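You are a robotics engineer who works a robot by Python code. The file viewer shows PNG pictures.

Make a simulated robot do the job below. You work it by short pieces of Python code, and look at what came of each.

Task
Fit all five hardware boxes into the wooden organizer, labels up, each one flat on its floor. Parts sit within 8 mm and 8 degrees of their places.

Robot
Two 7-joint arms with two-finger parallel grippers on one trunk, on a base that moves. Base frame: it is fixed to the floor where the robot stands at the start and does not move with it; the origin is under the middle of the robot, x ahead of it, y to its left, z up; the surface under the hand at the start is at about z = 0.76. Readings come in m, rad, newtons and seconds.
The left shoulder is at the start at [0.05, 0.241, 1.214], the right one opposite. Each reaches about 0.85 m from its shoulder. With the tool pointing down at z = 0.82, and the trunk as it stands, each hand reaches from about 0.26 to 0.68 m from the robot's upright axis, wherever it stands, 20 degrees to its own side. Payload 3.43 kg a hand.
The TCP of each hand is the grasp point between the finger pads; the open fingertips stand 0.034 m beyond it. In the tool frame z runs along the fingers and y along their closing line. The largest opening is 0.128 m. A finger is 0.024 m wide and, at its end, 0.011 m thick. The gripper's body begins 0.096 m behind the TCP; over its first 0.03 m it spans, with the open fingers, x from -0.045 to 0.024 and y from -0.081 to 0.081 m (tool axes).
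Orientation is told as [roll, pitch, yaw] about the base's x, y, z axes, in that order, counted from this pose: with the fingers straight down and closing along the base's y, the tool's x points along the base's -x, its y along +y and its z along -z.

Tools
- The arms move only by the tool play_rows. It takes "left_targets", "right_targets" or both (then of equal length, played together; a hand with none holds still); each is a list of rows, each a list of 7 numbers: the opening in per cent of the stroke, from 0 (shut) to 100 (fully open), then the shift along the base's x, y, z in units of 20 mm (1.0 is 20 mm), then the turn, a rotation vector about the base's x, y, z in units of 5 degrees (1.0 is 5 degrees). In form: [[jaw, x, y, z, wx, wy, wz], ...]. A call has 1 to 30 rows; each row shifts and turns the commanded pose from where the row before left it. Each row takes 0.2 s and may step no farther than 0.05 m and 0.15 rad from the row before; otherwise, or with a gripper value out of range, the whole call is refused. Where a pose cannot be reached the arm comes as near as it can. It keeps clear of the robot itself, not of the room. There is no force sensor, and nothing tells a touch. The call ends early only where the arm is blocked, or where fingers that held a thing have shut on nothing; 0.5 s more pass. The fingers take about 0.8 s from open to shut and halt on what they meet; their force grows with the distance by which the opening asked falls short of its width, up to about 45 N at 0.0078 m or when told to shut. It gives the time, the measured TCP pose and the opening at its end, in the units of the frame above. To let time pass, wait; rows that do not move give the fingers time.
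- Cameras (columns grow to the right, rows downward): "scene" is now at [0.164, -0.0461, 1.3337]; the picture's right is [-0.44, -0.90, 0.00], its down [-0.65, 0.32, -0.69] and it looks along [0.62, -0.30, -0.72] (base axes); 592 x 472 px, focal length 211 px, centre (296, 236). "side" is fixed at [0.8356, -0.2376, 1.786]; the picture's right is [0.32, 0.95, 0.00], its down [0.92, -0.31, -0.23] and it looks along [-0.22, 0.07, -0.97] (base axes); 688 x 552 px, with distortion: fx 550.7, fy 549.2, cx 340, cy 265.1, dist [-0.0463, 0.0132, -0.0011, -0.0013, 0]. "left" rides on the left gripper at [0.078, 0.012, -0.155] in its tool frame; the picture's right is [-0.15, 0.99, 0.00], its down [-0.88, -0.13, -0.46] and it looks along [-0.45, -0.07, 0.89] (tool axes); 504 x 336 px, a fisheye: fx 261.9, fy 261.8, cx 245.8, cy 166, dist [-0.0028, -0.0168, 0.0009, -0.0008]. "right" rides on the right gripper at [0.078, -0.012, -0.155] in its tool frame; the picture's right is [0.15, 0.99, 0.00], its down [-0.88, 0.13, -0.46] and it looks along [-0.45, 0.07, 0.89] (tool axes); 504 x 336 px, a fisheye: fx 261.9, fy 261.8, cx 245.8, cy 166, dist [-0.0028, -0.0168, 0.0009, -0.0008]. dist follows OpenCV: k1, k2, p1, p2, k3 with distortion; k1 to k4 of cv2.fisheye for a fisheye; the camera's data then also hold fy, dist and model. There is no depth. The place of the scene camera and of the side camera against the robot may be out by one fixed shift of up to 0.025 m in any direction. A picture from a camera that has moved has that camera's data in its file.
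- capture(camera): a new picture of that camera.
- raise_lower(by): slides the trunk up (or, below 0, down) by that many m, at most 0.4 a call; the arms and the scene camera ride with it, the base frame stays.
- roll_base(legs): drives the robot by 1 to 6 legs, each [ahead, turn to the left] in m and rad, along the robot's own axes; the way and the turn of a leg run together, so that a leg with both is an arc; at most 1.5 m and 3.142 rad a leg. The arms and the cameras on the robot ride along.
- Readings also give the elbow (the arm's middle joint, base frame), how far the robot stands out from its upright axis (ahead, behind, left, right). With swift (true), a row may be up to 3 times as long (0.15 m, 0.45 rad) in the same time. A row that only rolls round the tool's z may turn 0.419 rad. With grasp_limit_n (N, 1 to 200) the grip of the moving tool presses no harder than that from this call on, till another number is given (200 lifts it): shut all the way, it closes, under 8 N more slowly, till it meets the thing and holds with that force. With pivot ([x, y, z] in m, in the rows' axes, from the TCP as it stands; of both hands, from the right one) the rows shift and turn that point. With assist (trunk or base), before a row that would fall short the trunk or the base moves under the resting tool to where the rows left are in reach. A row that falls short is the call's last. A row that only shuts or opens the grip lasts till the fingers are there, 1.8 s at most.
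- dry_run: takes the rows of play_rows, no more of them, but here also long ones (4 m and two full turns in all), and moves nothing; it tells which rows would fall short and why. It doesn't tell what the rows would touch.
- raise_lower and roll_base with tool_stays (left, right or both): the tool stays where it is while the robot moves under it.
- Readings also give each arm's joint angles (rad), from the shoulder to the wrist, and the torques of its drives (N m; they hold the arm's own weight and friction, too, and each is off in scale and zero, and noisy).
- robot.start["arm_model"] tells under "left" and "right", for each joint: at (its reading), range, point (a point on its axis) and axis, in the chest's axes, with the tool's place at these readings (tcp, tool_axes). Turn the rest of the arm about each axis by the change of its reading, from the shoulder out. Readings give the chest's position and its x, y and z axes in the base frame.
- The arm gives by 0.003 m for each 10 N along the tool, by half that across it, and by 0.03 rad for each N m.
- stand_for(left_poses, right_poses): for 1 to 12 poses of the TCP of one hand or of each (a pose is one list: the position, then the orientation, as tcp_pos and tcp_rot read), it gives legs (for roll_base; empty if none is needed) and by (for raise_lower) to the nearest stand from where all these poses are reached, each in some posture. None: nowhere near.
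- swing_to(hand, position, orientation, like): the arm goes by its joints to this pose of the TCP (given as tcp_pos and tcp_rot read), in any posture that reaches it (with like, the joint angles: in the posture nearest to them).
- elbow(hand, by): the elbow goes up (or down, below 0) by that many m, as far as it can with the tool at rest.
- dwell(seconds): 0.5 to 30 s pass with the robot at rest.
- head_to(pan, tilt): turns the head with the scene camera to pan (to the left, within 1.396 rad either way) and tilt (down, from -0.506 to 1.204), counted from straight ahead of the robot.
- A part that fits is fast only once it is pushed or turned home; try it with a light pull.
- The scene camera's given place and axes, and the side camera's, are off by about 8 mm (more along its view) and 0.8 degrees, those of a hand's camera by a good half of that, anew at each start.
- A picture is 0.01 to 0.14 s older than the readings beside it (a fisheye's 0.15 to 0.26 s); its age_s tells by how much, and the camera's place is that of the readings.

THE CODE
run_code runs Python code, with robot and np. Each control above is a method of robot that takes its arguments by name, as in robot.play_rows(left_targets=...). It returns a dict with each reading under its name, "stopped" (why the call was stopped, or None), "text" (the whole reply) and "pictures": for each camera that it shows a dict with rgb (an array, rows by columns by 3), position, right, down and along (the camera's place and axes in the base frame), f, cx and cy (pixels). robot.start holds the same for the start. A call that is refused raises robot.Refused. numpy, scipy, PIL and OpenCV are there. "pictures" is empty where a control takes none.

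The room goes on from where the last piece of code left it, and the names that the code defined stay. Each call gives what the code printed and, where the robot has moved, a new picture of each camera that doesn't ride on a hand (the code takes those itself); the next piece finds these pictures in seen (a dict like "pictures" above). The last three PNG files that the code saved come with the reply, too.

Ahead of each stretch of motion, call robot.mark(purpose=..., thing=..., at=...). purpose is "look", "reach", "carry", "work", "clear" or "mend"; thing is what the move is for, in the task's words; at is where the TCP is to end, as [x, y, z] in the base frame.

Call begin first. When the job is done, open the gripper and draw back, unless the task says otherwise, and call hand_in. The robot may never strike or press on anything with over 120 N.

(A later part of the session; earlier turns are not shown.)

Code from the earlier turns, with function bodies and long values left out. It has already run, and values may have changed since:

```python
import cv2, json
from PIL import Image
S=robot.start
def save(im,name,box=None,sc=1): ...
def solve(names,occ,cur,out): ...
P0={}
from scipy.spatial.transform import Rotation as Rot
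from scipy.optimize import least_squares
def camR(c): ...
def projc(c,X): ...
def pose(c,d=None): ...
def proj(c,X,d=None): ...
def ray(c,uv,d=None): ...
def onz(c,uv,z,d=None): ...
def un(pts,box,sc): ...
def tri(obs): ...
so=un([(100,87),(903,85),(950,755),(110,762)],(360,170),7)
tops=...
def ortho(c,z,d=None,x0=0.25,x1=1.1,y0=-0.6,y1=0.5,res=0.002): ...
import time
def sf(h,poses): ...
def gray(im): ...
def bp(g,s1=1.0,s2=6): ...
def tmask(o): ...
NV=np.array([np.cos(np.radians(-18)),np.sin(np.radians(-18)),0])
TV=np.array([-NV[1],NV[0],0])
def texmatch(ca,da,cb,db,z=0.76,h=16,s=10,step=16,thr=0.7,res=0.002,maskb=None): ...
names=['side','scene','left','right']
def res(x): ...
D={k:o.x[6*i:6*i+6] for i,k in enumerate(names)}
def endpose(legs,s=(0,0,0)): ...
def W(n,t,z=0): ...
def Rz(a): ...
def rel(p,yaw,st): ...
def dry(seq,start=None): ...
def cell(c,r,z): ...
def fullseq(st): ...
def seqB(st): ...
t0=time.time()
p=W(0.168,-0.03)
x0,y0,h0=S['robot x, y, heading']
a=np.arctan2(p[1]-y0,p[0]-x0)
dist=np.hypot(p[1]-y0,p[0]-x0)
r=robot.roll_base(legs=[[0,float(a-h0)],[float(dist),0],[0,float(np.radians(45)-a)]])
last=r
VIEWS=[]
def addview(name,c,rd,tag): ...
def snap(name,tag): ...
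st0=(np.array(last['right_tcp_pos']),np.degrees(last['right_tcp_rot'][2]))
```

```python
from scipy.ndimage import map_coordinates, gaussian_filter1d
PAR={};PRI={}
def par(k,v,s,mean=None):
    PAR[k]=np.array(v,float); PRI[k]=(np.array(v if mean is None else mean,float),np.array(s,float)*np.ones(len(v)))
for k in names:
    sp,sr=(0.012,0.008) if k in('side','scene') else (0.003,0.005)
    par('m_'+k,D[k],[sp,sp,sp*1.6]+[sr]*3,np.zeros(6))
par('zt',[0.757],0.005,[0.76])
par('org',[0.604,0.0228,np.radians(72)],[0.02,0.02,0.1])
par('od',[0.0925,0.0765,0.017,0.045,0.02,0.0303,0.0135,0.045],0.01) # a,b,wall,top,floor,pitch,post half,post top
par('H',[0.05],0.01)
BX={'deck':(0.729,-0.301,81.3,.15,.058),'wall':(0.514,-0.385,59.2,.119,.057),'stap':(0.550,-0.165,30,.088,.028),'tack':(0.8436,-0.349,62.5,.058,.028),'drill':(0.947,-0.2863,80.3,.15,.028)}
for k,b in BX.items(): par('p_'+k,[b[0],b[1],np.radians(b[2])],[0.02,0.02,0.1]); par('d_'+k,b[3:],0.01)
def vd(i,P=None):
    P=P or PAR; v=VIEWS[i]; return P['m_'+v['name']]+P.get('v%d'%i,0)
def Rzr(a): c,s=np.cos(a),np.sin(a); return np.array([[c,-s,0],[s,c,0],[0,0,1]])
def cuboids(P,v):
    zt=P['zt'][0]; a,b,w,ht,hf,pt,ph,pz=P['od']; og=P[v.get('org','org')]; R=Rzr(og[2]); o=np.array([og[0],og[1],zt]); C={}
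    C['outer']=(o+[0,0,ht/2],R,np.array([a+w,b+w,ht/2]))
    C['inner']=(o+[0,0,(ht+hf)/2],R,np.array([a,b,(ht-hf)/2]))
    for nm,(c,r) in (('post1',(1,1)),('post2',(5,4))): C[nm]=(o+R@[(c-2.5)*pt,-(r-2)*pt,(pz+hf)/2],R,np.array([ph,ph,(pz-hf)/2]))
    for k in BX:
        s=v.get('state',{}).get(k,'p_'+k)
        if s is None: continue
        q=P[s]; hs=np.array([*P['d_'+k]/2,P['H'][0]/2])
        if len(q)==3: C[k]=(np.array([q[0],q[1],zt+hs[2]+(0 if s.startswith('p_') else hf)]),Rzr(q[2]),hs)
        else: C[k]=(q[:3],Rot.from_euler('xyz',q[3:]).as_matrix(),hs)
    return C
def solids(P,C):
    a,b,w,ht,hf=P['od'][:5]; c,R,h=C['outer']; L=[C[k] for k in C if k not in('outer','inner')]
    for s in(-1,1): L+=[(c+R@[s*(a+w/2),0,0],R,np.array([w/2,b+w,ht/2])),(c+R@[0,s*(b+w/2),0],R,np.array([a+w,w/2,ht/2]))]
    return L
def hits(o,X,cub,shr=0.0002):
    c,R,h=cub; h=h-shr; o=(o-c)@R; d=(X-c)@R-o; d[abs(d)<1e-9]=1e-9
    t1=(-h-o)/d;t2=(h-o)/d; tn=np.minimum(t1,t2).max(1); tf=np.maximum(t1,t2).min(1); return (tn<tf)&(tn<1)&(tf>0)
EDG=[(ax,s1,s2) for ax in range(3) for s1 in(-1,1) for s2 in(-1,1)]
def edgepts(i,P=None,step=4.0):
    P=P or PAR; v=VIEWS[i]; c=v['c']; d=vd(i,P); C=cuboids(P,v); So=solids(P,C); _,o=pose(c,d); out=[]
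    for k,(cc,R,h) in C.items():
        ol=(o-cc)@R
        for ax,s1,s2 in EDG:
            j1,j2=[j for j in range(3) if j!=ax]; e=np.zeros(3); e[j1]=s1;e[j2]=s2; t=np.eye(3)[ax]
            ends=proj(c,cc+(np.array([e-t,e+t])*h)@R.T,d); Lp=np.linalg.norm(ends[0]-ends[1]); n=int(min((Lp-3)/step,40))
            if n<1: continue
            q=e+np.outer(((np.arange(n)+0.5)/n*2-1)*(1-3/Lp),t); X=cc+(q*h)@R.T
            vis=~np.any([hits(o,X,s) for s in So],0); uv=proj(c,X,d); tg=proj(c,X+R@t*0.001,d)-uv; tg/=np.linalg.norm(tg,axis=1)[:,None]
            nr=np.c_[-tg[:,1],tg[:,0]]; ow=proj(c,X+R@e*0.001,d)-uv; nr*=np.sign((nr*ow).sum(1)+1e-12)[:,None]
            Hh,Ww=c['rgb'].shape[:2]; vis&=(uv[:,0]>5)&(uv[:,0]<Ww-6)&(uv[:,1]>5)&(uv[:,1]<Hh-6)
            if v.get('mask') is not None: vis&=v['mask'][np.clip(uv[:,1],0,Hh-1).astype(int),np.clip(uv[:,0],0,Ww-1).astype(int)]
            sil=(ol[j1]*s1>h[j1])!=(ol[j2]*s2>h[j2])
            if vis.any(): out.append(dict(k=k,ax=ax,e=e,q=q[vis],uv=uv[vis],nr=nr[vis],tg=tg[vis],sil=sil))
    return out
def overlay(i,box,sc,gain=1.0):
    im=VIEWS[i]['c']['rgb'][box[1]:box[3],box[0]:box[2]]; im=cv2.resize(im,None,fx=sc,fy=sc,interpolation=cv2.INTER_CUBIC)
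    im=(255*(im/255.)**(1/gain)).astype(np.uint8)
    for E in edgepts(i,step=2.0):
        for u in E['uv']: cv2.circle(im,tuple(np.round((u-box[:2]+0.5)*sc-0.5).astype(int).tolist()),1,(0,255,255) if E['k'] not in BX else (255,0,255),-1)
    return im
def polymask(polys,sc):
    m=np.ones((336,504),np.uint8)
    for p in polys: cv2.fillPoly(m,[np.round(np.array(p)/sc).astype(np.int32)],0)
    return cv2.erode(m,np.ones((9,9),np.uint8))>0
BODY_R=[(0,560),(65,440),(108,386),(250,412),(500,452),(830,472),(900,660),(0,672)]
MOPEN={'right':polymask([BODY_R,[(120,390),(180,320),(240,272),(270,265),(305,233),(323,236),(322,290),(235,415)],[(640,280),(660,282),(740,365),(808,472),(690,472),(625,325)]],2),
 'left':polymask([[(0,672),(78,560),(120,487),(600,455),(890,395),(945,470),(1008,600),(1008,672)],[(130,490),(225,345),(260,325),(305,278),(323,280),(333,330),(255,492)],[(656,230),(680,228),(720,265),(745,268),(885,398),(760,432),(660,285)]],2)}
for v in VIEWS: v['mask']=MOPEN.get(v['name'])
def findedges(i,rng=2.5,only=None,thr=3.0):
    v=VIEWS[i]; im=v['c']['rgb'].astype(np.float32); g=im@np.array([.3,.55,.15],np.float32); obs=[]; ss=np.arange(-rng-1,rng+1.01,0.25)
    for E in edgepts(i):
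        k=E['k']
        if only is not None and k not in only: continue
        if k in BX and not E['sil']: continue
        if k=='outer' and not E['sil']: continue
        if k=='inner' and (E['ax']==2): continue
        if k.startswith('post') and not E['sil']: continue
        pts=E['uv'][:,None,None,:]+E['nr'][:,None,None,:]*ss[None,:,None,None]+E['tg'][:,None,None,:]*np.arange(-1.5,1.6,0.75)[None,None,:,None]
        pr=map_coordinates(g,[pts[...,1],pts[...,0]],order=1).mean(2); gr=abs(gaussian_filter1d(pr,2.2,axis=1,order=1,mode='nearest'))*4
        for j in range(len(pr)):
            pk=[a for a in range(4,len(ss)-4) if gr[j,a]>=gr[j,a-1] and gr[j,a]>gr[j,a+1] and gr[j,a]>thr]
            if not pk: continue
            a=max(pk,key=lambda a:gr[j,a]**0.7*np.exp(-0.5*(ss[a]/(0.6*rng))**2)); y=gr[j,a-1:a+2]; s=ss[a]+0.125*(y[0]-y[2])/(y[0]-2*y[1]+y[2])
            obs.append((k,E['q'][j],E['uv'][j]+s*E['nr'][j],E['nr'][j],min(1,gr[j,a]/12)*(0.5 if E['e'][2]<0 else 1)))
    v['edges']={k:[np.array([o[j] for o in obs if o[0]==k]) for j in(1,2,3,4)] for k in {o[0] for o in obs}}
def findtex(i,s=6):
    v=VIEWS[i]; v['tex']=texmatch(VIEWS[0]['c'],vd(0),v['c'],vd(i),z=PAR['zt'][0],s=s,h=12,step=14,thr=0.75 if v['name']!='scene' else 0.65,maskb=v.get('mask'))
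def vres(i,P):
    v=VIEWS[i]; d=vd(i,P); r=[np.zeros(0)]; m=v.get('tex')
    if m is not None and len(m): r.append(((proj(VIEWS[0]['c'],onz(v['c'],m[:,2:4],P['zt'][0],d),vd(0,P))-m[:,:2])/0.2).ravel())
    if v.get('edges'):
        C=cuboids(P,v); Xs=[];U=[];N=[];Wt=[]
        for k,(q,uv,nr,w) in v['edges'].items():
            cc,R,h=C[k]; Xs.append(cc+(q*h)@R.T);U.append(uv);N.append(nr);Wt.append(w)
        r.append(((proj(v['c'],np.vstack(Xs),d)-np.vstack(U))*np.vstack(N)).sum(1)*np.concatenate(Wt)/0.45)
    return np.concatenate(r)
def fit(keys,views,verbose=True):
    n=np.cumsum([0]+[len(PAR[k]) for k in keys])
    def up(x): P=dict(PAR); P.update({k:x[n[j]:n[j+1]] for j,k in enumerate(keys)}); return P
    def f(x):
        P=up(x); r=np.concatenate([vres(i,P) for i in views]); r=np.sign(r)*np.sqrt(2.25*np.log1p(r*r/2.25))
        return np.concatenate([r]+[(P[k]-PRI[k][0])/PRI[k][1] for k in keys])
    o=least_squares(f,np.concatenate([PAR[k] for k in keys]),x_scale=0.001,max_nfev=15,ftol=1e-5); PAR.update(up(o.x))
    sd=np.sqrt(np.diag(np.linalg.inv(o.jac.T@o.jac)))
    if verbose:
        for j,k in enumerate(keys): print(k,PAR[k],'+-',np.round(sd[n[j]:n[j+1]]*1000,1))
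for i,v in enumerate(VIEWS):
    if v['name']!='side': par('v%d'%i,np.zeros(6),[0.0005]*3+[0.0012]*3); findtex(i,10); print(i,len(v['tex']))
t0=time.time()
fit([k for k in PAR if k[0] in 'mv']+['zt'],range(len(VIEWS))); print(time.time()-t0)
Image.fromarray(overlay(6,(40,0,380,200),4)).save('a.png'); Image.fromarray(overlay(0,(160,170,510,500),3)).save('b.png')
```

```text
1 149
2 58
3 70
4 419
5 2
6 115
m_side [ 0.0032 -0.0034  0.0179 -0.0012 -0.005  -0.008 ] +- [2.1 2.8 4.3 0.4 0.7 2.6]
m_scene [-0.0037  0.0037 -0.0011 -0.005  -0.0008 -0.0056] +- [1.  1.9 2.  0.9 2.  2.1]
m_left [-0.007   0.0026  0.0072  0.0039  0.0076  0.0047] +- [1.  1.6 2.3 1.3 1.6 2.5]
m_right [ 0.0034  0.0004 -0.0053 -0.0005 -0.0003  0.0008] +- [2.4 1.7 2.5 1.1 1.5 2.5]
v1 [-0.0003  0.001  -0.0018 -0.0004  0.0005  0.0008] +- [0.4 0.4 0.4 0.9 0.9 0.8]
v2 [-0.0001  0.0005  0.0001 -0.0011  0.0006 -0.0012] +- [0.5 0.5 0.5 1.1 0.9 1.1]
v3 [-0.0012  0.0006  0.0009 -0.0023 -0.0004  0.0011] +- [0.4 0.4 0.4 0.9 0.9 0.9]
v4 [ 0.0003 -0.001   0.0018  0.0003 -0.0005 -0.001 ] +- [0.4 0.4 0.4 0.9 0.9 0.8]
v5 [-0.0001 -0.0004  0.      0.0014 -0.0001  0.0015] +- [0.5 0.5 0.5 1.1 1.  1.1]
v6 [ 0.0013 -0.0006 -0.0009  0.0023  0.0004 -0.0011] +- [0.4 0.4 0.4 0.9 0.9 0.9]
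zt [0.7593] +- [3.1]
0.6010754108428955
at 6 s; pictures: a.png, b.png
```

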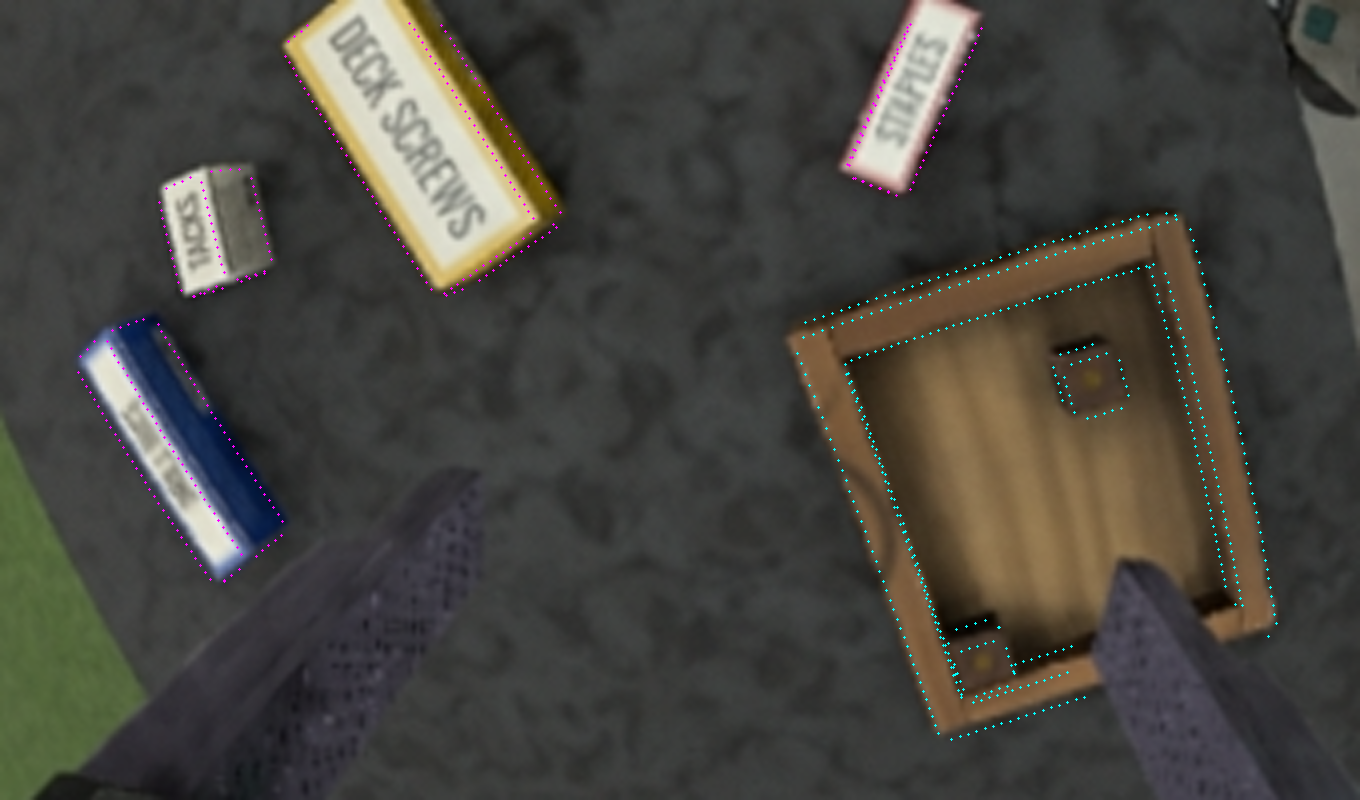

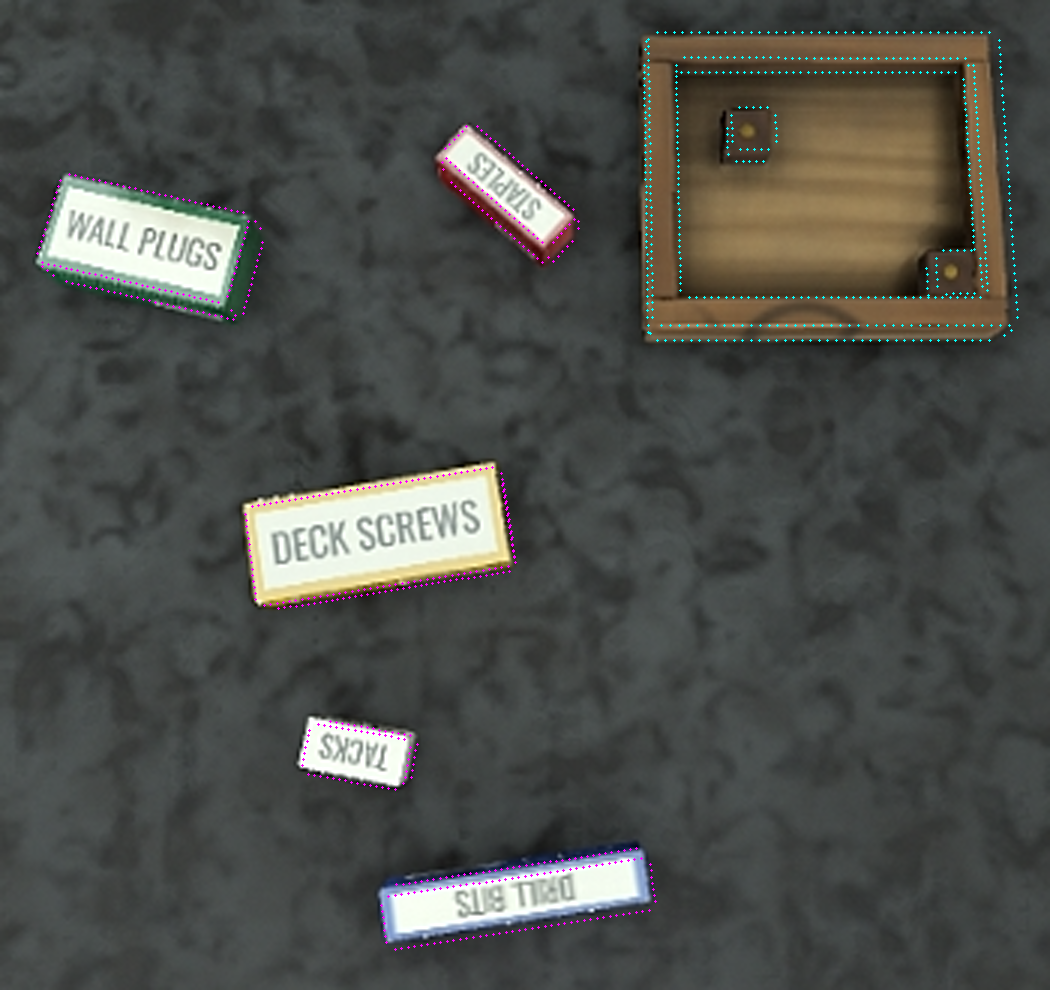

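```python
for i,v in enumerate(VIEWS):
    if v['name']=='scene': PRI['v%d'%i]=(np.zeros(6),np.array([0.005]*3+[0.004]*3))
    elif v['name']!='side': PRI['v%d'%i]=(np.zeros(6),np.array([0.0008]*3+[0.002]*3))
m=np.ones((472,592),np.uint8); cv2.fillPoly(m,[np.array([(210,185),(235,185),(246,258),(230,262)])],0); VIEWS[1]['mask']=m>0
m=np.ones((472,592),np.uint8); cv2.fillPoly(m,[np.array([(380,415),(592,385),(592,472),(380,472)])],0); VIEWS[4]['mask']=m>0
fit([k for k in PAR if k[0] in 'mv']+['zt'],range(len(VIEWS)),False)
for k in tops: PAR['p_'+k][:2]=onz(P0['side'],un(tops[k],(160,190),4),PAR['zt'][0]+0.05,vd(0)).mean(0)[:2]
PAR['org'][:2]=onz(P0['side'],so,PAR['zt'][0]+0.045,vd(0)).mean(0)[:2]
PAR['od']=np.array([0.0915,0.0755,0.017,0.045,0.018,0.030,0.0135,0.045])
for it,rg in enumerate([2.5,2.0,1.5]):
    for i in range(len(VIEWS)): findedges(i,rg)
    fit(list(PAR),range(len(VIEWS)),it==2)
Image.fromarray(overlay(6,(40,0,380,200),4,1.4)).save('a.png'); Image.fromarray(overlay(0,(290,170,510,300),6,1.4)).save('b.png');Image.fromarray(np.hstack([overlay(5,(20,5,180,180),5,1.2),overlay(2,(180,85,340,260),5,1.4)])).save('c.png')
```

```text
m_side [ 0.0066  0.0006  0.0115 -0.0016 -0.0039 -0.0042] +- [2.2 2.7 4.3 0.4 0.7 2.6]
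m_scene [-0.0088  0.002  -0.0011 -0.0043  0.0021 -0.0024] +- [3.5 3.8 4.  2.7 3.1 3.2]
m_left [-0.0004  0.0045  0.0082  0.0018  0.0053  0.0059] +- [1.2 1.6 2.4 1.5 1.9 2.6]
m_right [ 0.0038  0.003  -0.004  -0.0016 -0.0026  0.0037] +- [2.3 1.7 2.5 1.5 1.8 2.6]
zt [0.7555] +- [3.1]
org [0.6095 0.0226 1.2562] +- [2.  1.5 2.8]
od [0.0913 0.076  0.0176 0.0455 0.0233 0.0307 0.0151 0.0456] +- [0.4 0.4 0.1 0.3 0.5 0.2 0.3 0.7]
H [0.0501] +- [0.3]
p_deck [ 0.7317 -0.3013  1.4173] +- [2.7 2.5 4. ]
d_deck [0.1487 0.0584] +- [0.8 0.4]
p_wall [ 0.5159 -0.383   1.0222] +- [2.1 2.5 4.9]
d_wall [0.1166 0.0517] +- [0.9 0.4]
p_stap [ 0.5539 -0.1648  0.533 ] +- [1.9 1.8 6.7]
d_stap [0.0866 0.027 ] +- [0.7 0.4]
p_tack [ 0.8476 -0.3498  1.0672] +- [ 3.2  2.8 13.6]
d_tack [0.0586 0.0266] +- [0.6 0.6]
p_drill [ 0.9499 -0.2865  1.4015] +- [3.6 2.8 4.4]
d_drill [0.1484 0.0275] +- [0.9 0.5]
v1 [-0.002   0.0033 -0.004  -0.0007  0.0011  0.0007] +- [3.4 3.4 3.5 2.7 2.7 2.7]
v2 [-0.0006  0.0009  0.0001  0.0005  0.0012  0.001 ] +- [0.7 0.7 0.7 1.5 1.5 1.4]
v3 [ 0.0001 -0.0001  0.0001 -0.0009  0.001   0.0021] +- [0.7 0.7 0.6 1.5 1.4 1.4]
v4 [ 0.0007 -0.0035  0.004  -0.0004 -0.0007 -0.0013] +- [3.4 3.4 3.5 2.7 2.7 2.7]
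v5 [ 0.0006 -0.0005  0.0001 -0.0002 -0.0004 -0.0001] +- [0.7 0.7 0.7 1.5 1.5 1.5]
v6 [ 0.0002  0.0003 -0.0002  0.0006 -0.0014 -0.0015] +- [0.7 0.7 0.6 1.5 1.4 1.4]
at 6 s; pictures: a.png, b.png, c.png
```

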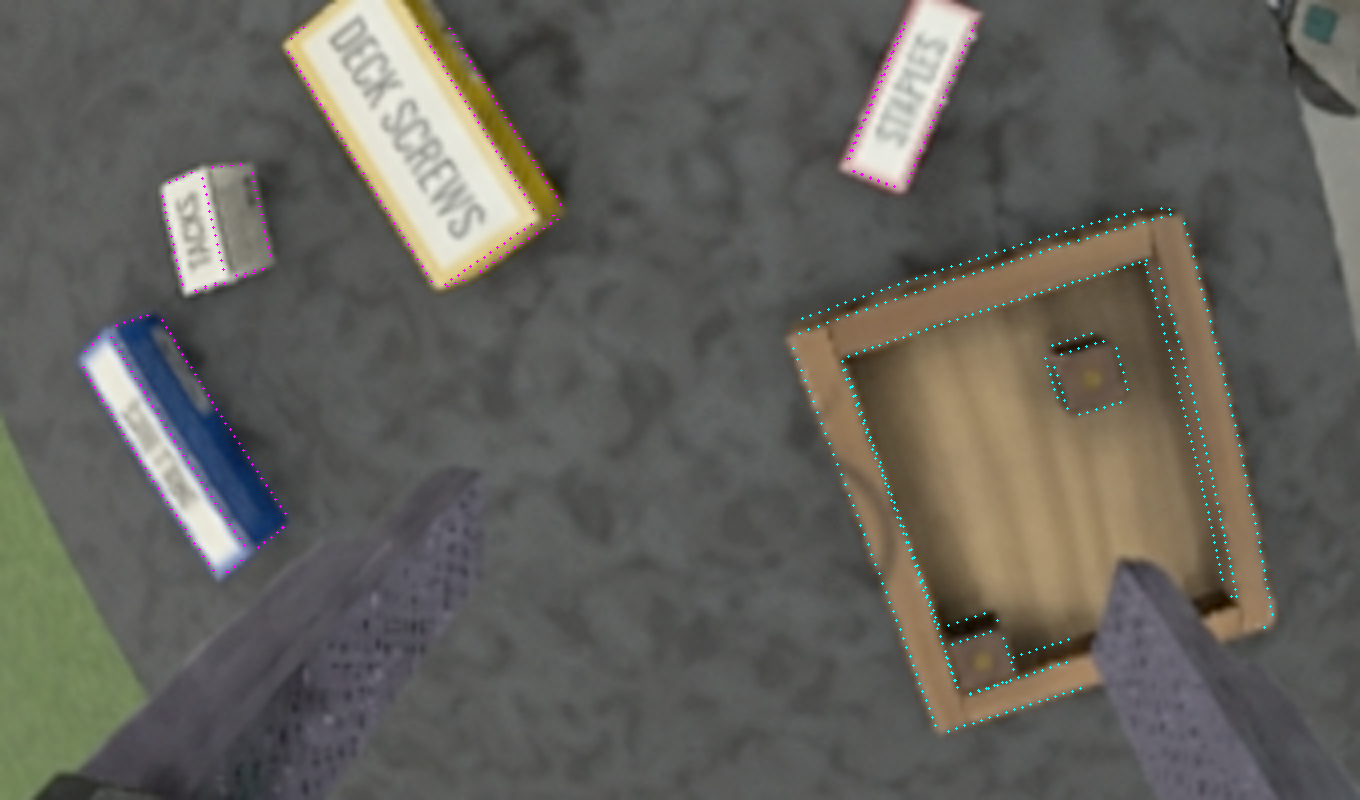

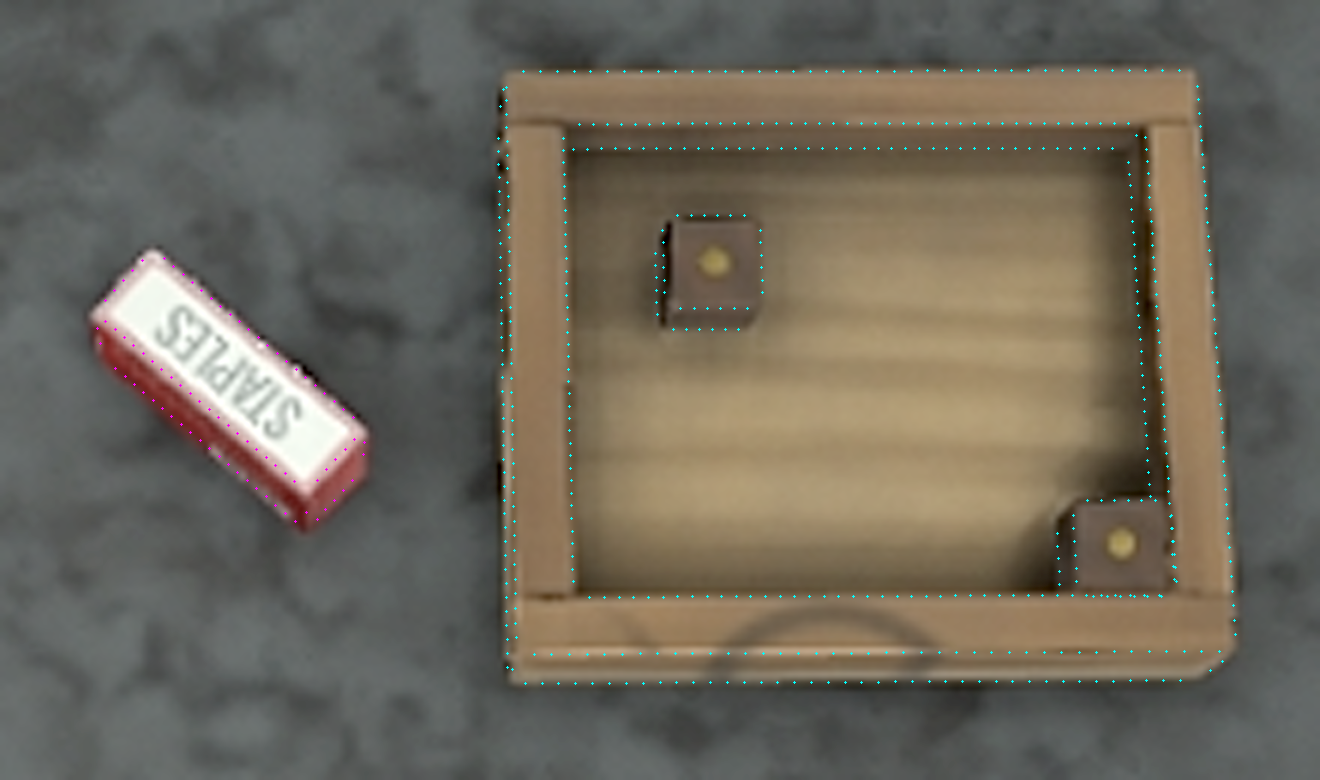

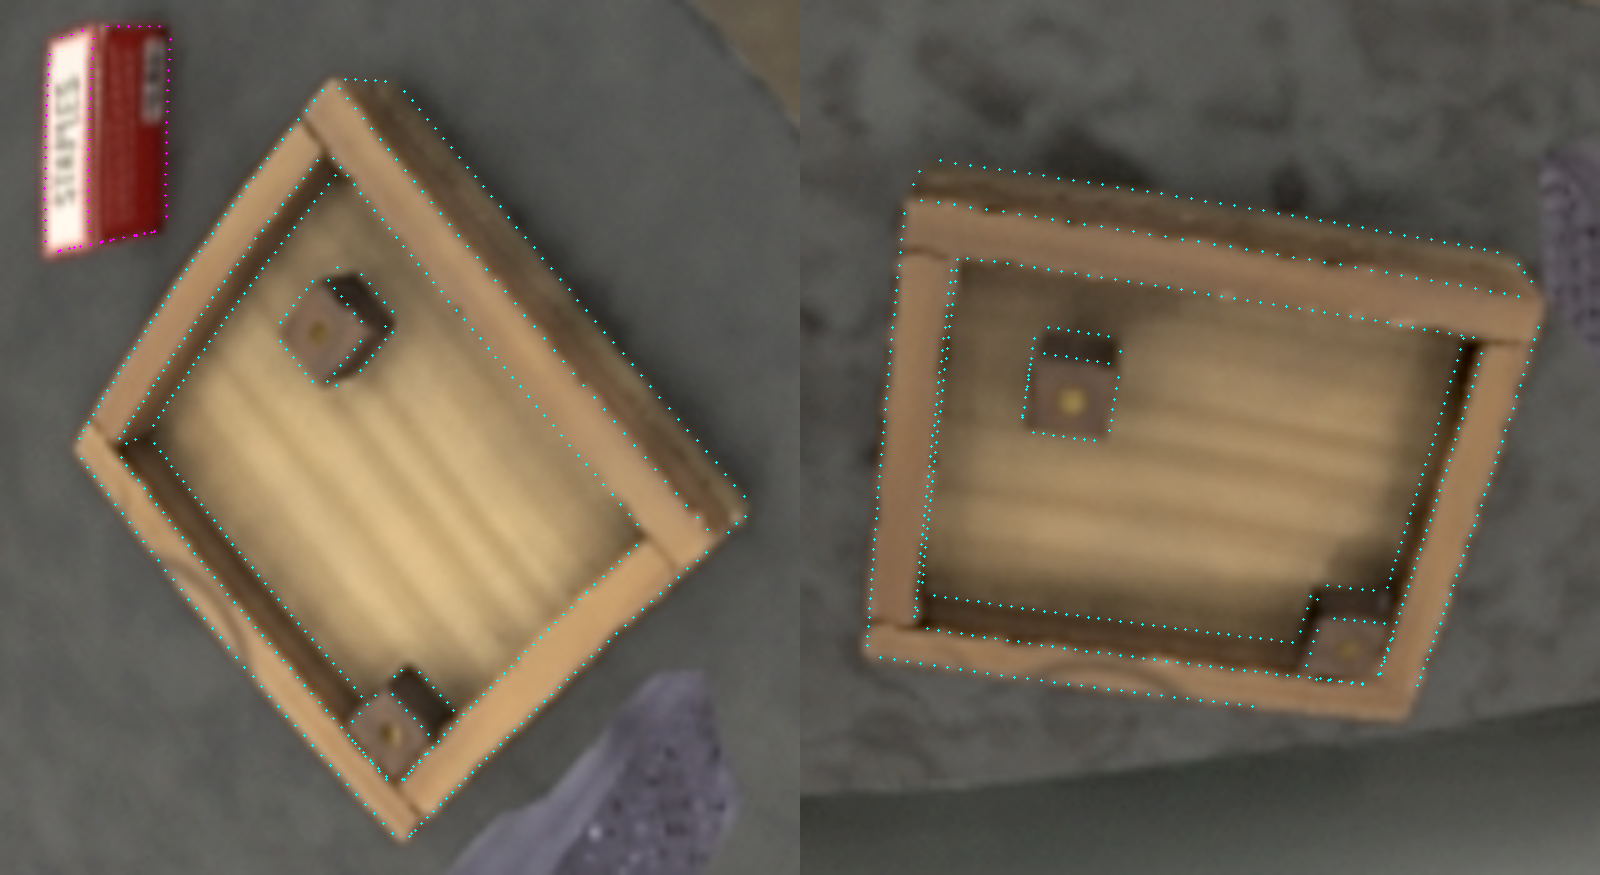

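```python
from scipy.interpolate import BSpline
JAW=100.
def cur():
    return np.array(last['right_tcp_pos']),Rot.from_euler('xyz',last['right_tcp_rot'])
def mkrows(pts,R1=None,jaw=None,v=0.04,w=0.135,rot=(0,1),jw=(0.1,0.7),nmin=2,p0=None,R0=None):
    pc,Rc=cur(); p0=pc if p0 is None else p0; R0=Rc if R0 is None else R0
    cp=np.array([p0]+[np.array(p,float) for p in pts]); k=min(2,len(cp)-1)
    sp=BSpline(np.r_[[0]*k,np.linspace(0,1,len(cp)-k+1),[1]*k],cp,k)(np.linspace(0,1,400))
    s=np.r_[0,np.cumsum(np.linalg.norm(np.diff(sp,axis=0),axis=1))]+np.linspace(0,1e-9,400); L=s[-1]
    rv=np.zeros(3) if R1 is None else (R1*R0.inv()).as_rotvec(); j1=JAW if jaw is None else jaw
    for n in range(nmin,31):
        t=(np.arange(n)+0.5)/n; sp_=np.minimum(1,np.minimum(t/0.2,(1-t)/0.25)+0.15); u=np.r_[0,np.cumsum(sp_)/sp_.sum()]
        P=np.stack([np.interp(u*L,s,sp[:,a]) for a in range(3)],1); ur=np.clip((u-rot[0])/(rot[1]-rot[0]),0,1)
        dP=np.diff(P,axis=0); dR=np.outer(np.diff(ur),rv)
        if np.linalg.norm(dP,axis=1).max()<=v and np.linalg.norm(dR,axis=1).max()<=w: break
    J=JAW+(j1-JAW)*np.clip((u[1:]-jw[0])/(jw[1]-jw[0]),0,1)
    return [[float(J[i]),*map(float,dP[i]/0.02),*map(float,np.degrees(dR[i])/5)] for i in range(n)]
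def play(rows,**kw):
    global last,JAW
    last=robot.play_rows(right_targets=rows,**kw); JAW=rows[-1][0]
    print(len(rows),'rows; stopped:',last['stopped'],'t',last['time_s'],'\n pos',last['right_tcp_pos'],'rot',last['right_tcp_rot'],round(np.degrees(last['right_tcp_rot'][2]),2),'w',last['right_width'],'\n q',last['right_joint angles'],'tau',last['right_joint torques'],'\n elbow',last['right_elbow'],'chest',last['chest position'])
    return last
def go(pts,R1=None,jaw=None,lim=None,**kw):
    rows=mkrows(pts,R1,jaw,**kw); d=robot.dry_run(right_targets=rows)
    if 'every row is in reach' not in d['text']: print('NOT RUN',d['text']); return None
    return play(rows,**({'grasp_limit_n':lim} if lim else {}))
def Y(a): return Rot.from_euler('z',a)
pd=PAR['p_deck']
robot.mark(purpose='reach',thing='deck screws box',at=[float(pd[0]),float(pd[1]),0.819])
last=robot.raise_lower(by=-0.075); print(last['stopped'],last['right_tcp_pos'],last['chest position'],last['stands out'])
snap('right','lowered'); VIEWS[-1]['mask']=MOPEN['right']; snap('left','lowered'); VIEWS[-1]['mask']=MOPEN['left']
if go([[pd[0],pd[1]+0.02,0.96],[pd[0],pd[1],0.875]],Y(pd[2]-np.pi),75,w=0.145):
    c=snap('right','over deck'); save(c['rgb'],'a.png',None,3)
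```

```text
None [0.6554, -0.0986, 1.0317] [0.1492, -0.082, 1.1395] [0.485, 0.28, 0.367, 0.594]
view 7 right lowered
view 8 left lowered
21 rows; stopped: None t 12.0 
 pos [0.7321, -0.302, 0.8752] rot [0.0, 0.0, -1.722] -98.66 w 0.0959 
 q [-0.717, 1.114, 0.942, 1.892, -1.85, 1.829, -0.714] tau [2.11, 8.41, 5.95, 2.14, -0.04, -0.09, 0.03] 
 elbow [0.4989, -0.4796, 1.0395] chest [0.1493, -0.082, 1.1396]
view 9 right over deck
at 12 s; pictures: scene, side, a.png
```

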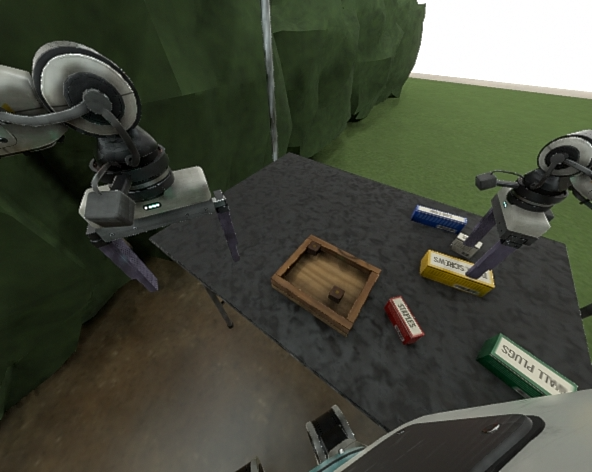

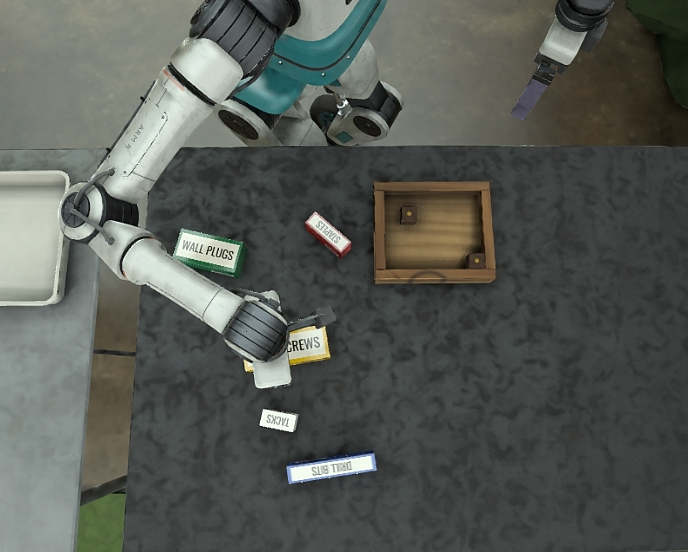

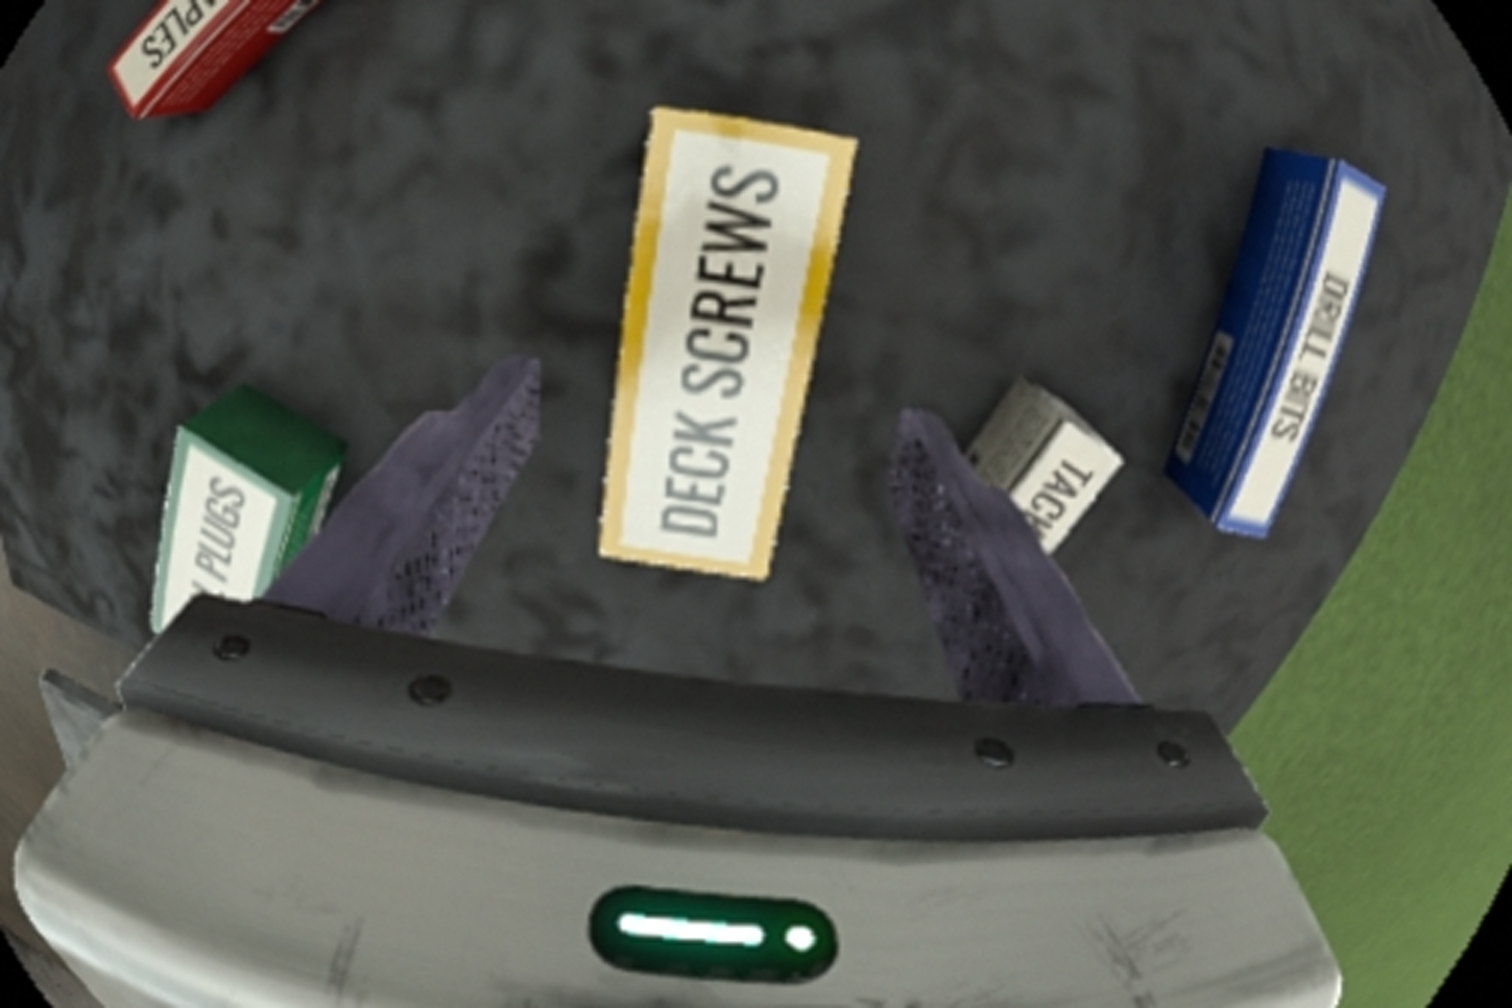

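```python
def Rtool(rd,h='right'): return Rot.from_euler('xyz',rd[h+'_tcp_rot']).as_matrix()@np.diag([-1,1,-1])
def mount():
    L=[v for v in VIEWS if v['name']=='right']
    ps=np.array([Rtool(v['rd']).T@(v['c']['position']-v['rd']['right_tcp_pos']) for v in L]); Rs=Rot.from_matrix([Rtool(v['rd']).T@camR(v['c']) for v in L])
    R=Rs.mean().as_matrix(); c=dict(L[0]['c']); c.update(position=ps.mean(0),right=R[:,0],down=R[:,1],along=R[:,2]); return c,ps,(Rs*Rs.mean().inv()).as_rotvec()
CT,ps,rs=mount(); print(ps,rs)
def fmask(w):
    m=polymask([BODY_R],2).astype(np.uint8); f=np.ones_like(m)
    for s in(-1,1):
        X=[(x,s*(w/2+y),z) for z,th,xx in((0.035,0.011,0.009),(0.02,0.016,0.0125),(-0.005,0.023,0.0125),(-0.085,0.024,0.0125)) for y in(0,th) for x in(-xx,xx)]
        cv2.fillConvexPoly(f,cv2.convexHull(np.round(proj(CT,np.array(X),PAR['m_right'])).astype(np.int32)),0)
    return (m>0)&(cv2.erode(f,np.ones((9,9),np.uint8))>0)
VIEWS[9]['mask']=fmask(0.096)
for i in(7,8,9):
    par('v%d'%i,np.zeros(6),[0.0008]*3+[0.002]*3); findtex(i,10); print(len(VIEWS[i]['tex']))
fit([k for k in PAR],range(len(VIEWS)),False)
for it,rg in enumerate([3,2.0,1.5]):
    for i in range(len(VIEWS)): findedges(i,rg if i>6 else 1.5)
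    fit(list(PAR),range(len(VIEWS)),it==2)
im=overlay(9,(0,0,504,336),3,1.3); mm=cv2.resize(VIEWS[9]['mask'].astype(np.uint8),None,fx=3,fy=3); im[mm==0,0]=150; Image.fromarray(im).save('a.png')
ims=[]
for i,w in((6,0.128),(9,0.096)):
    for s in(-1,1):
        X=np.array([(x,s*w/2,z) for x in(-0.012,0,0.012) for z in(0.034,0.02,0)]); u=proj(CT,X,PAR['m_right']); b=(u[3]-[30,15]).astype(int)
        im=cv2.resize(VIEWS[i]['c']['rgb'][b[1]:b[1]+60,b[0]:b[0]+60],None,fx=10,fy=10,interpolation=cv2.INTER_CUBIC); im=np.clip(im*2.0,0,255).astype(np.uint8)
        for q in u: cv2.circle(im,tuple(((q-b+0.5)*10).astype(int).tolist()),3,(0,255,0),-1)
        ims.append(im); print(b)
Image.fromarray(np.vstack([np.hstack(ims[:2]),np.hstack(ims[2:])])).save('b.png')
```

```text
[[ 0.0781 -0.0126 -0.1556]
 [ 0.079  -0.0119 -0.1553]
 [ 0.0765 -0.0111 -0.1553]
 [ 0.0772 -0.0109 -0.1549]] [[ 0.0009 -0.0007 -0.0019]
 [ 0.0002  0.0001 -0.0003]
 [ 0.0006  0.0008  0.0009]
 [-0.0017 -0.0002  0.0013]]
74
15
52
m_side [ 0.01   -0.0011  0.0136 -0.0016 -0.0047 -0.0075] +- [0.8 0.8 2.7 0.4 0.5 1.5]
m_scene [-0.01    0.0027 -0.001  -0.0043  0.     -0.0046] +- [3.4 3.8 4.  2.7 2.8 2.8]
m_left [0.0009 0.0039 0.0086 0.0012 0.0076 0.0032] +- [0.8 1.3 2.3 1.3 1.4 1.7]
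m_right [ 0.0058  0.004  -0.0035 -0.0008 -0.0001 -0.0046] +- [0.5 1.2 2.3 1.1 1.2 1.6]
zt [0.7561] +- [2.6]
org [0.6081 0.0253 1.2599] +- [0.6 0.6 1.6]
od [0.0912 0.0759 0.0176 0.0453 0.023  0.0306 0.0149 0.0457] +- [0.2 0.1 0.1 0.2 0.3 0.1 0.2 0.5]
H [0.0491] +- [0.2]
p_deck [ 0.7313 -0.2978  1.4198] +- [0.6 0.6 1.9]
d_deck [0.1491 0.0589] +- [0.3 0.1]
p_wall [ 0.5161 -0.3799  1.0277] +- [0.6 0.6 4.1]
d_wall [0.117  0.0527] +- [0.7 0.3]
p_stap [ 0.5538 -0.1618  0.5407] +- [0.5 0.5 5.3]
d_stap [0.0855 0.0275] +- [0.4 0.3]
p_tack [ 0.8467 -0.3455  1.0645] +- [ 0.7  0.7 10.3]
d_tack [0.0583 0.0281] +- [0.4 0.4]
p_drill [ 0.9494 -0.2824  1.4046] +- [0.8 0.8 2.9]
d_drill [0.1486 0.0256] +- [0.4 0.3]
v1 [-0.0018  0.0036 -0.0042 -0.0006  0.0008  0.0005] +- [3.4 3.4 3.5 2.7 2.7 2.7]
v2 [-0.0003  0.0003 -0.0005  0.0012  0.0006  0.0007] +- [0.6 0.6 0.6 1.3 1.2 1.2]
v3 [ 0.0003 -0.0002  0.0005 -0.0012  0.0002  0.0072] +- [0.6 0.6 0.5 1.2 1.  1. ]
v4 [ 0.0002 -0.0036  0.0042 -0.0004 -0.0009 -0.0016] +- [3.4 3.4 3.5 2.7 2.7 2.7]
v5 [ 0.0011 -0.0006 -0.0003 -0.0006 -0.0005 -0.    ] +- [0.6 0.6 0.6 1.3 1.3 1.3]
v6 [ 0.0005  0.0008  0.0006 -0.0002 -0.002   0.0037] +- [0.5 0.6 0.4 1.1 1.1 1. ]
v7 [-0.0005 -0.0011 -0.0006  0.0001 -0.001   0.0037] +- [0.5 0.5 0.4 1.1 1.1 1. ]
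v8 [-0.0008  0.0006  0.001  -0.0004  0.0011 -0.0002] +- [0.6 0.6 0.6 1.3 1.3 1.2]
v9 [ 0.0001  0.0008 -0.0005  0.0012  0.0027 -0.0153] +- [0.8 0.7 0.6 1.3 1.1 1. ]
[131 115]
[285 136]
[149 117]
[267 133]
at 12 s; pictures: a.png, b.png
```

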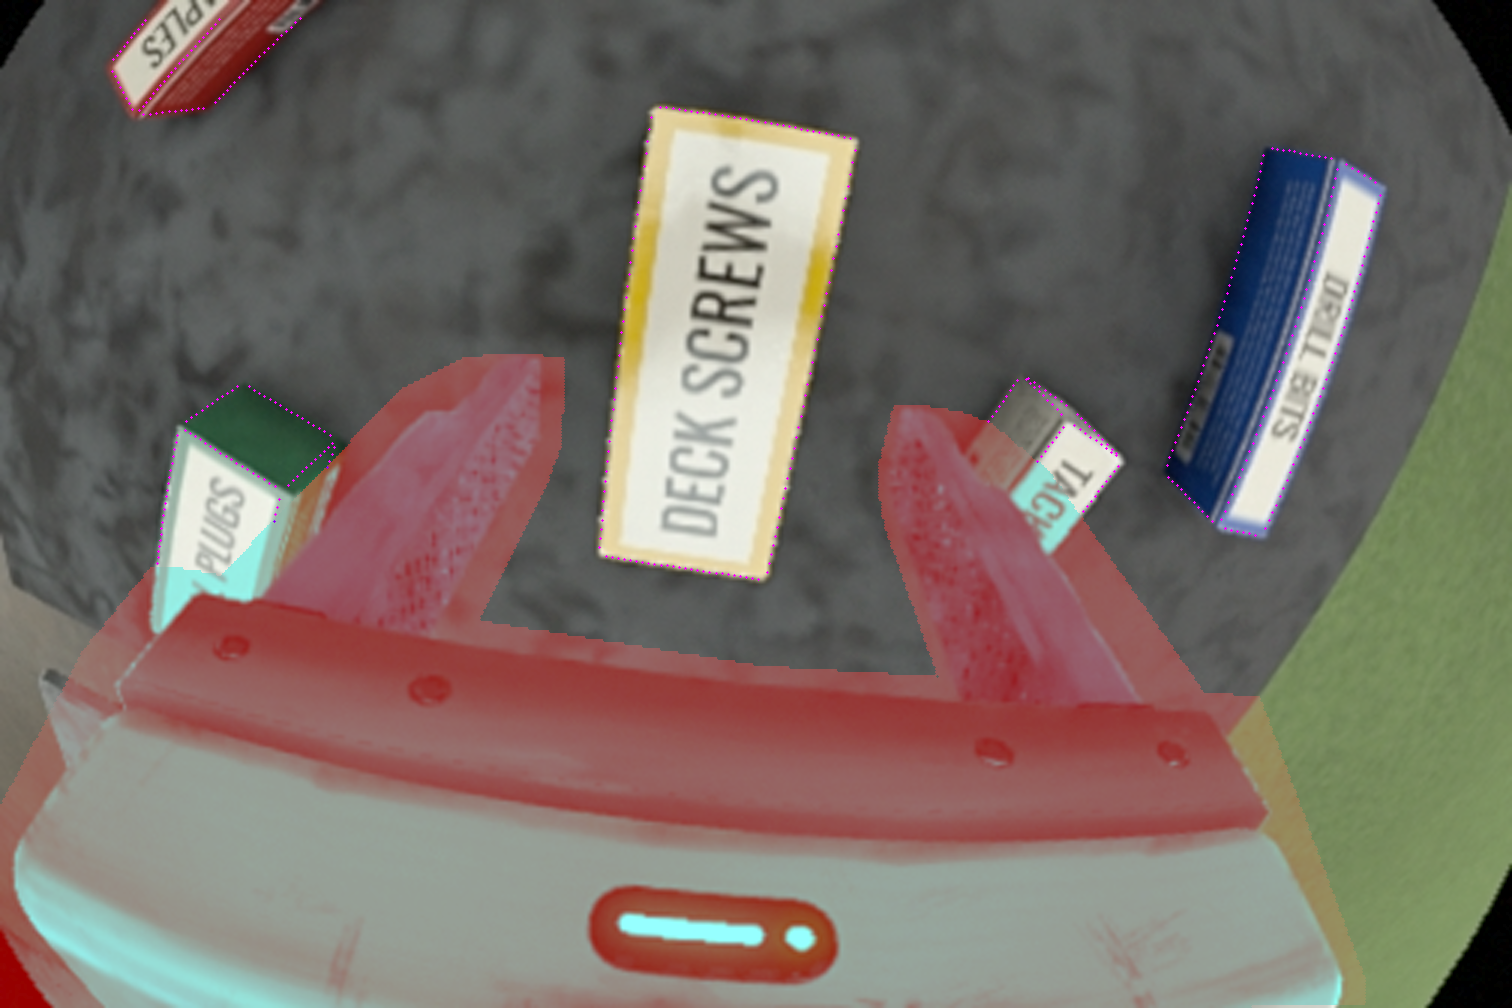

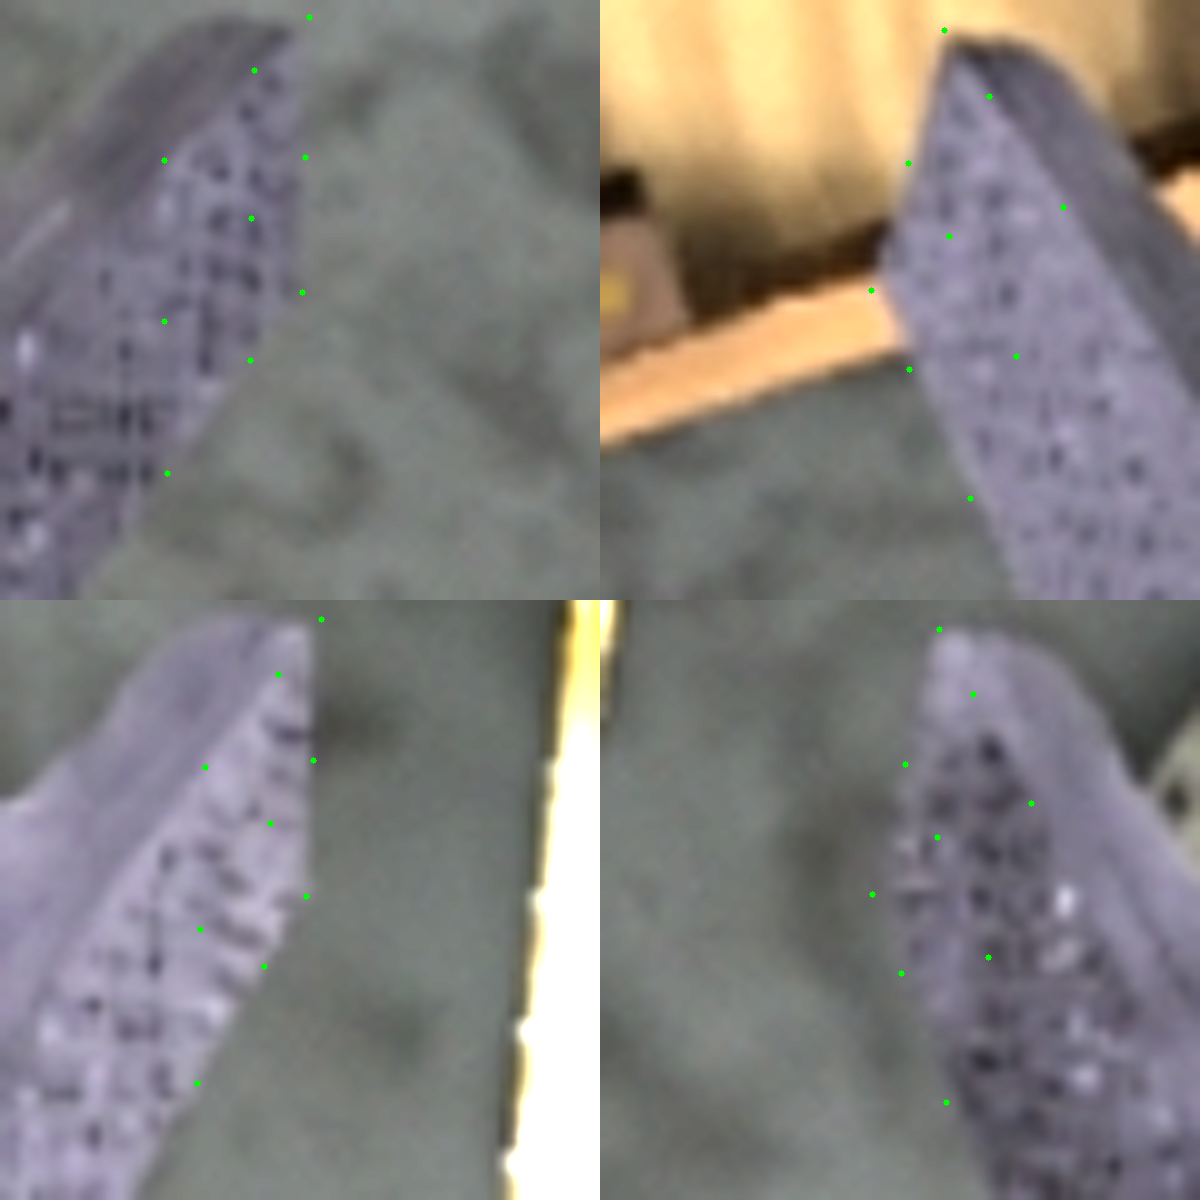

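```python
c=snap('right','over deck 2'); i=len(VIEWS)-1
print(c['age_s'],VIEWS[9]['c']['age_s'],c['position'],VIEWS[9]['c']['position'],c['right'],VIEWS[9]['c']['right'])
VIEWS[i]['mask']=fmask(0.096)
par('v%d'%i,PAR['v9'].copy(),[0.0008]*3+[0.002]*3,np.zeros(6)); findtex(i,6); findedges(i,2.5)
for j,v in enumerate(VIEWS):
    if v['name'] in('left','right'): PRI['v%d'%j]=(np.zeros(6),np.array([0.0012]*3+[0.005]*3))
fit(list(PAR),range(len(VIEWS)))
print(abs(c['rgb'].astype(float)-VIEWS[9]['c']['rgb']).mean())
```

```text
view 10 right over deck 2
0.194 0.194 [ 0.733  -0.224   1.0301] [ 0.733  -0.224   1.0301] [ 1.     -0.0056  0.0018] [ 1.     -0.0056  0.0018]
m_side [ 0.0099 -0.0013  0.0139 -0.0015 -0.0047 -0.0072] +- [0.8 0.9 2.9 0.4 0.6 1.8]
m_scene [-0.01    0.0027 -0.0009 -0.0043  0.0003 -0.0044] +- [3.5 3.8 4.  2.7 2.9 2.9]
m_left [0.0008 0.0037 0.0086 0.0009 0.0057 0.0026] +- [1.1 1.5 2.4 2.5 2.6 2.8]
m_right [ 0.0058  0.004  -0.0036 -0.0005 -0.0001 -0.0065] +- [0.6 1.2 2.3 2.1 2.2 2.5]
zt [0.7564] +- [2.6]
org [0.6079 0.0251 1.2596] +- [0.7 0.8 2. ]
od [0.0911 0.0758 0.0176 0.0452 0.0229 0.0306 0.0149 0.0456] +- [0.2 0.2 0.1 0.2 0.3 0.1 0.2 0.5]
H [0.0487] +- [0.2]
p_deck [ 0.731  -0.2978  1.4198] +- [0.7 0.7 2.1]
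d_deck [0.1492 0.0589] +- [0.4 0.1]
p_wall [ 0.5159 -0.3799  1.0278] +- [0.7 0.7 4. ]
d_wall [0.1171 0.053 ] +- [0.6 0.3]
p_stap [ 0.5538 -0.1618  0.5467] +- [0.6 0.6 5.3]
d_stap [0.0852 0.0275] +- [0.4 0.3]
p_tack [ 0.8462 -0.3455  1.0665] +- [0.9 0.8 9.4]
d_tack [0.0584 0.0285] +- [0.3 0.4]
p_drill [ 0.9488 -0.2824  1.4042] +- [1.  0.9 2.9]
d_drill [0.1487 0.0254] +- [0.4 0.3]
v1 [-0.0018  0.0036 -0.0042 -0.0006  0.0008  0.0005] +- [3.4 3.4 3.5 2.7 2.7 2.7]
v2 [-0.0002  0.0006 -0.0005  0.0017  0.0022  0.0016] +- [0.9 0.9 0.8 2.6 2.6 2.6]
v3 [ 0.0005 -0.0004  0.0005 -0.0018 -0.0001  0.0095] +- [0.9 0.9 0.8 2.2 2.1 2.1]
v4 [ 0.0003 -0.0036  0.0042 -0.0004 -0.0009 -0.0016] +- [3.4 3.4 3.5 2.7 2.7 2.7]
v5 [ 0.0012 -0.0007 -0.0001 -0.0006  0.0009  0.0005] +- [0.8 0.8 0.9 2.7 2.7 2.6]
v6 [ 0.0007  0.0008  0.0006 -0.0003 -0.0022  0.006 ] +- [0.8 0.8 0.6 2.1 2.1 2.1]
v7 [-0.0004 -0.0012 -0.0006 -0.0001 -0.0011  0.006 ] +- [0.8 0.8 0.6 2.2 2.1 2.1]
v8 [-0.0008  0.0007  0.0012 -0.0002  0.0026  0.0006] +- [0.8 0.8 0.8 2.6 2.6 2.6]
v9 [ 0.      0.0009 -0.0003  0.0014  0.0018 -0.014 ] +- [0.8 0.8 0.7 2.2 2.1 2.1]
v10 [ 0.0001  0.0006 -0.0004  0.0002  0.0016 -0.014 ] +- [0.8 0.8 0.7 2.2 2.1 2.1]
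4.00779084782061
at 12 s; pictures: none, as the robot has not moved
```

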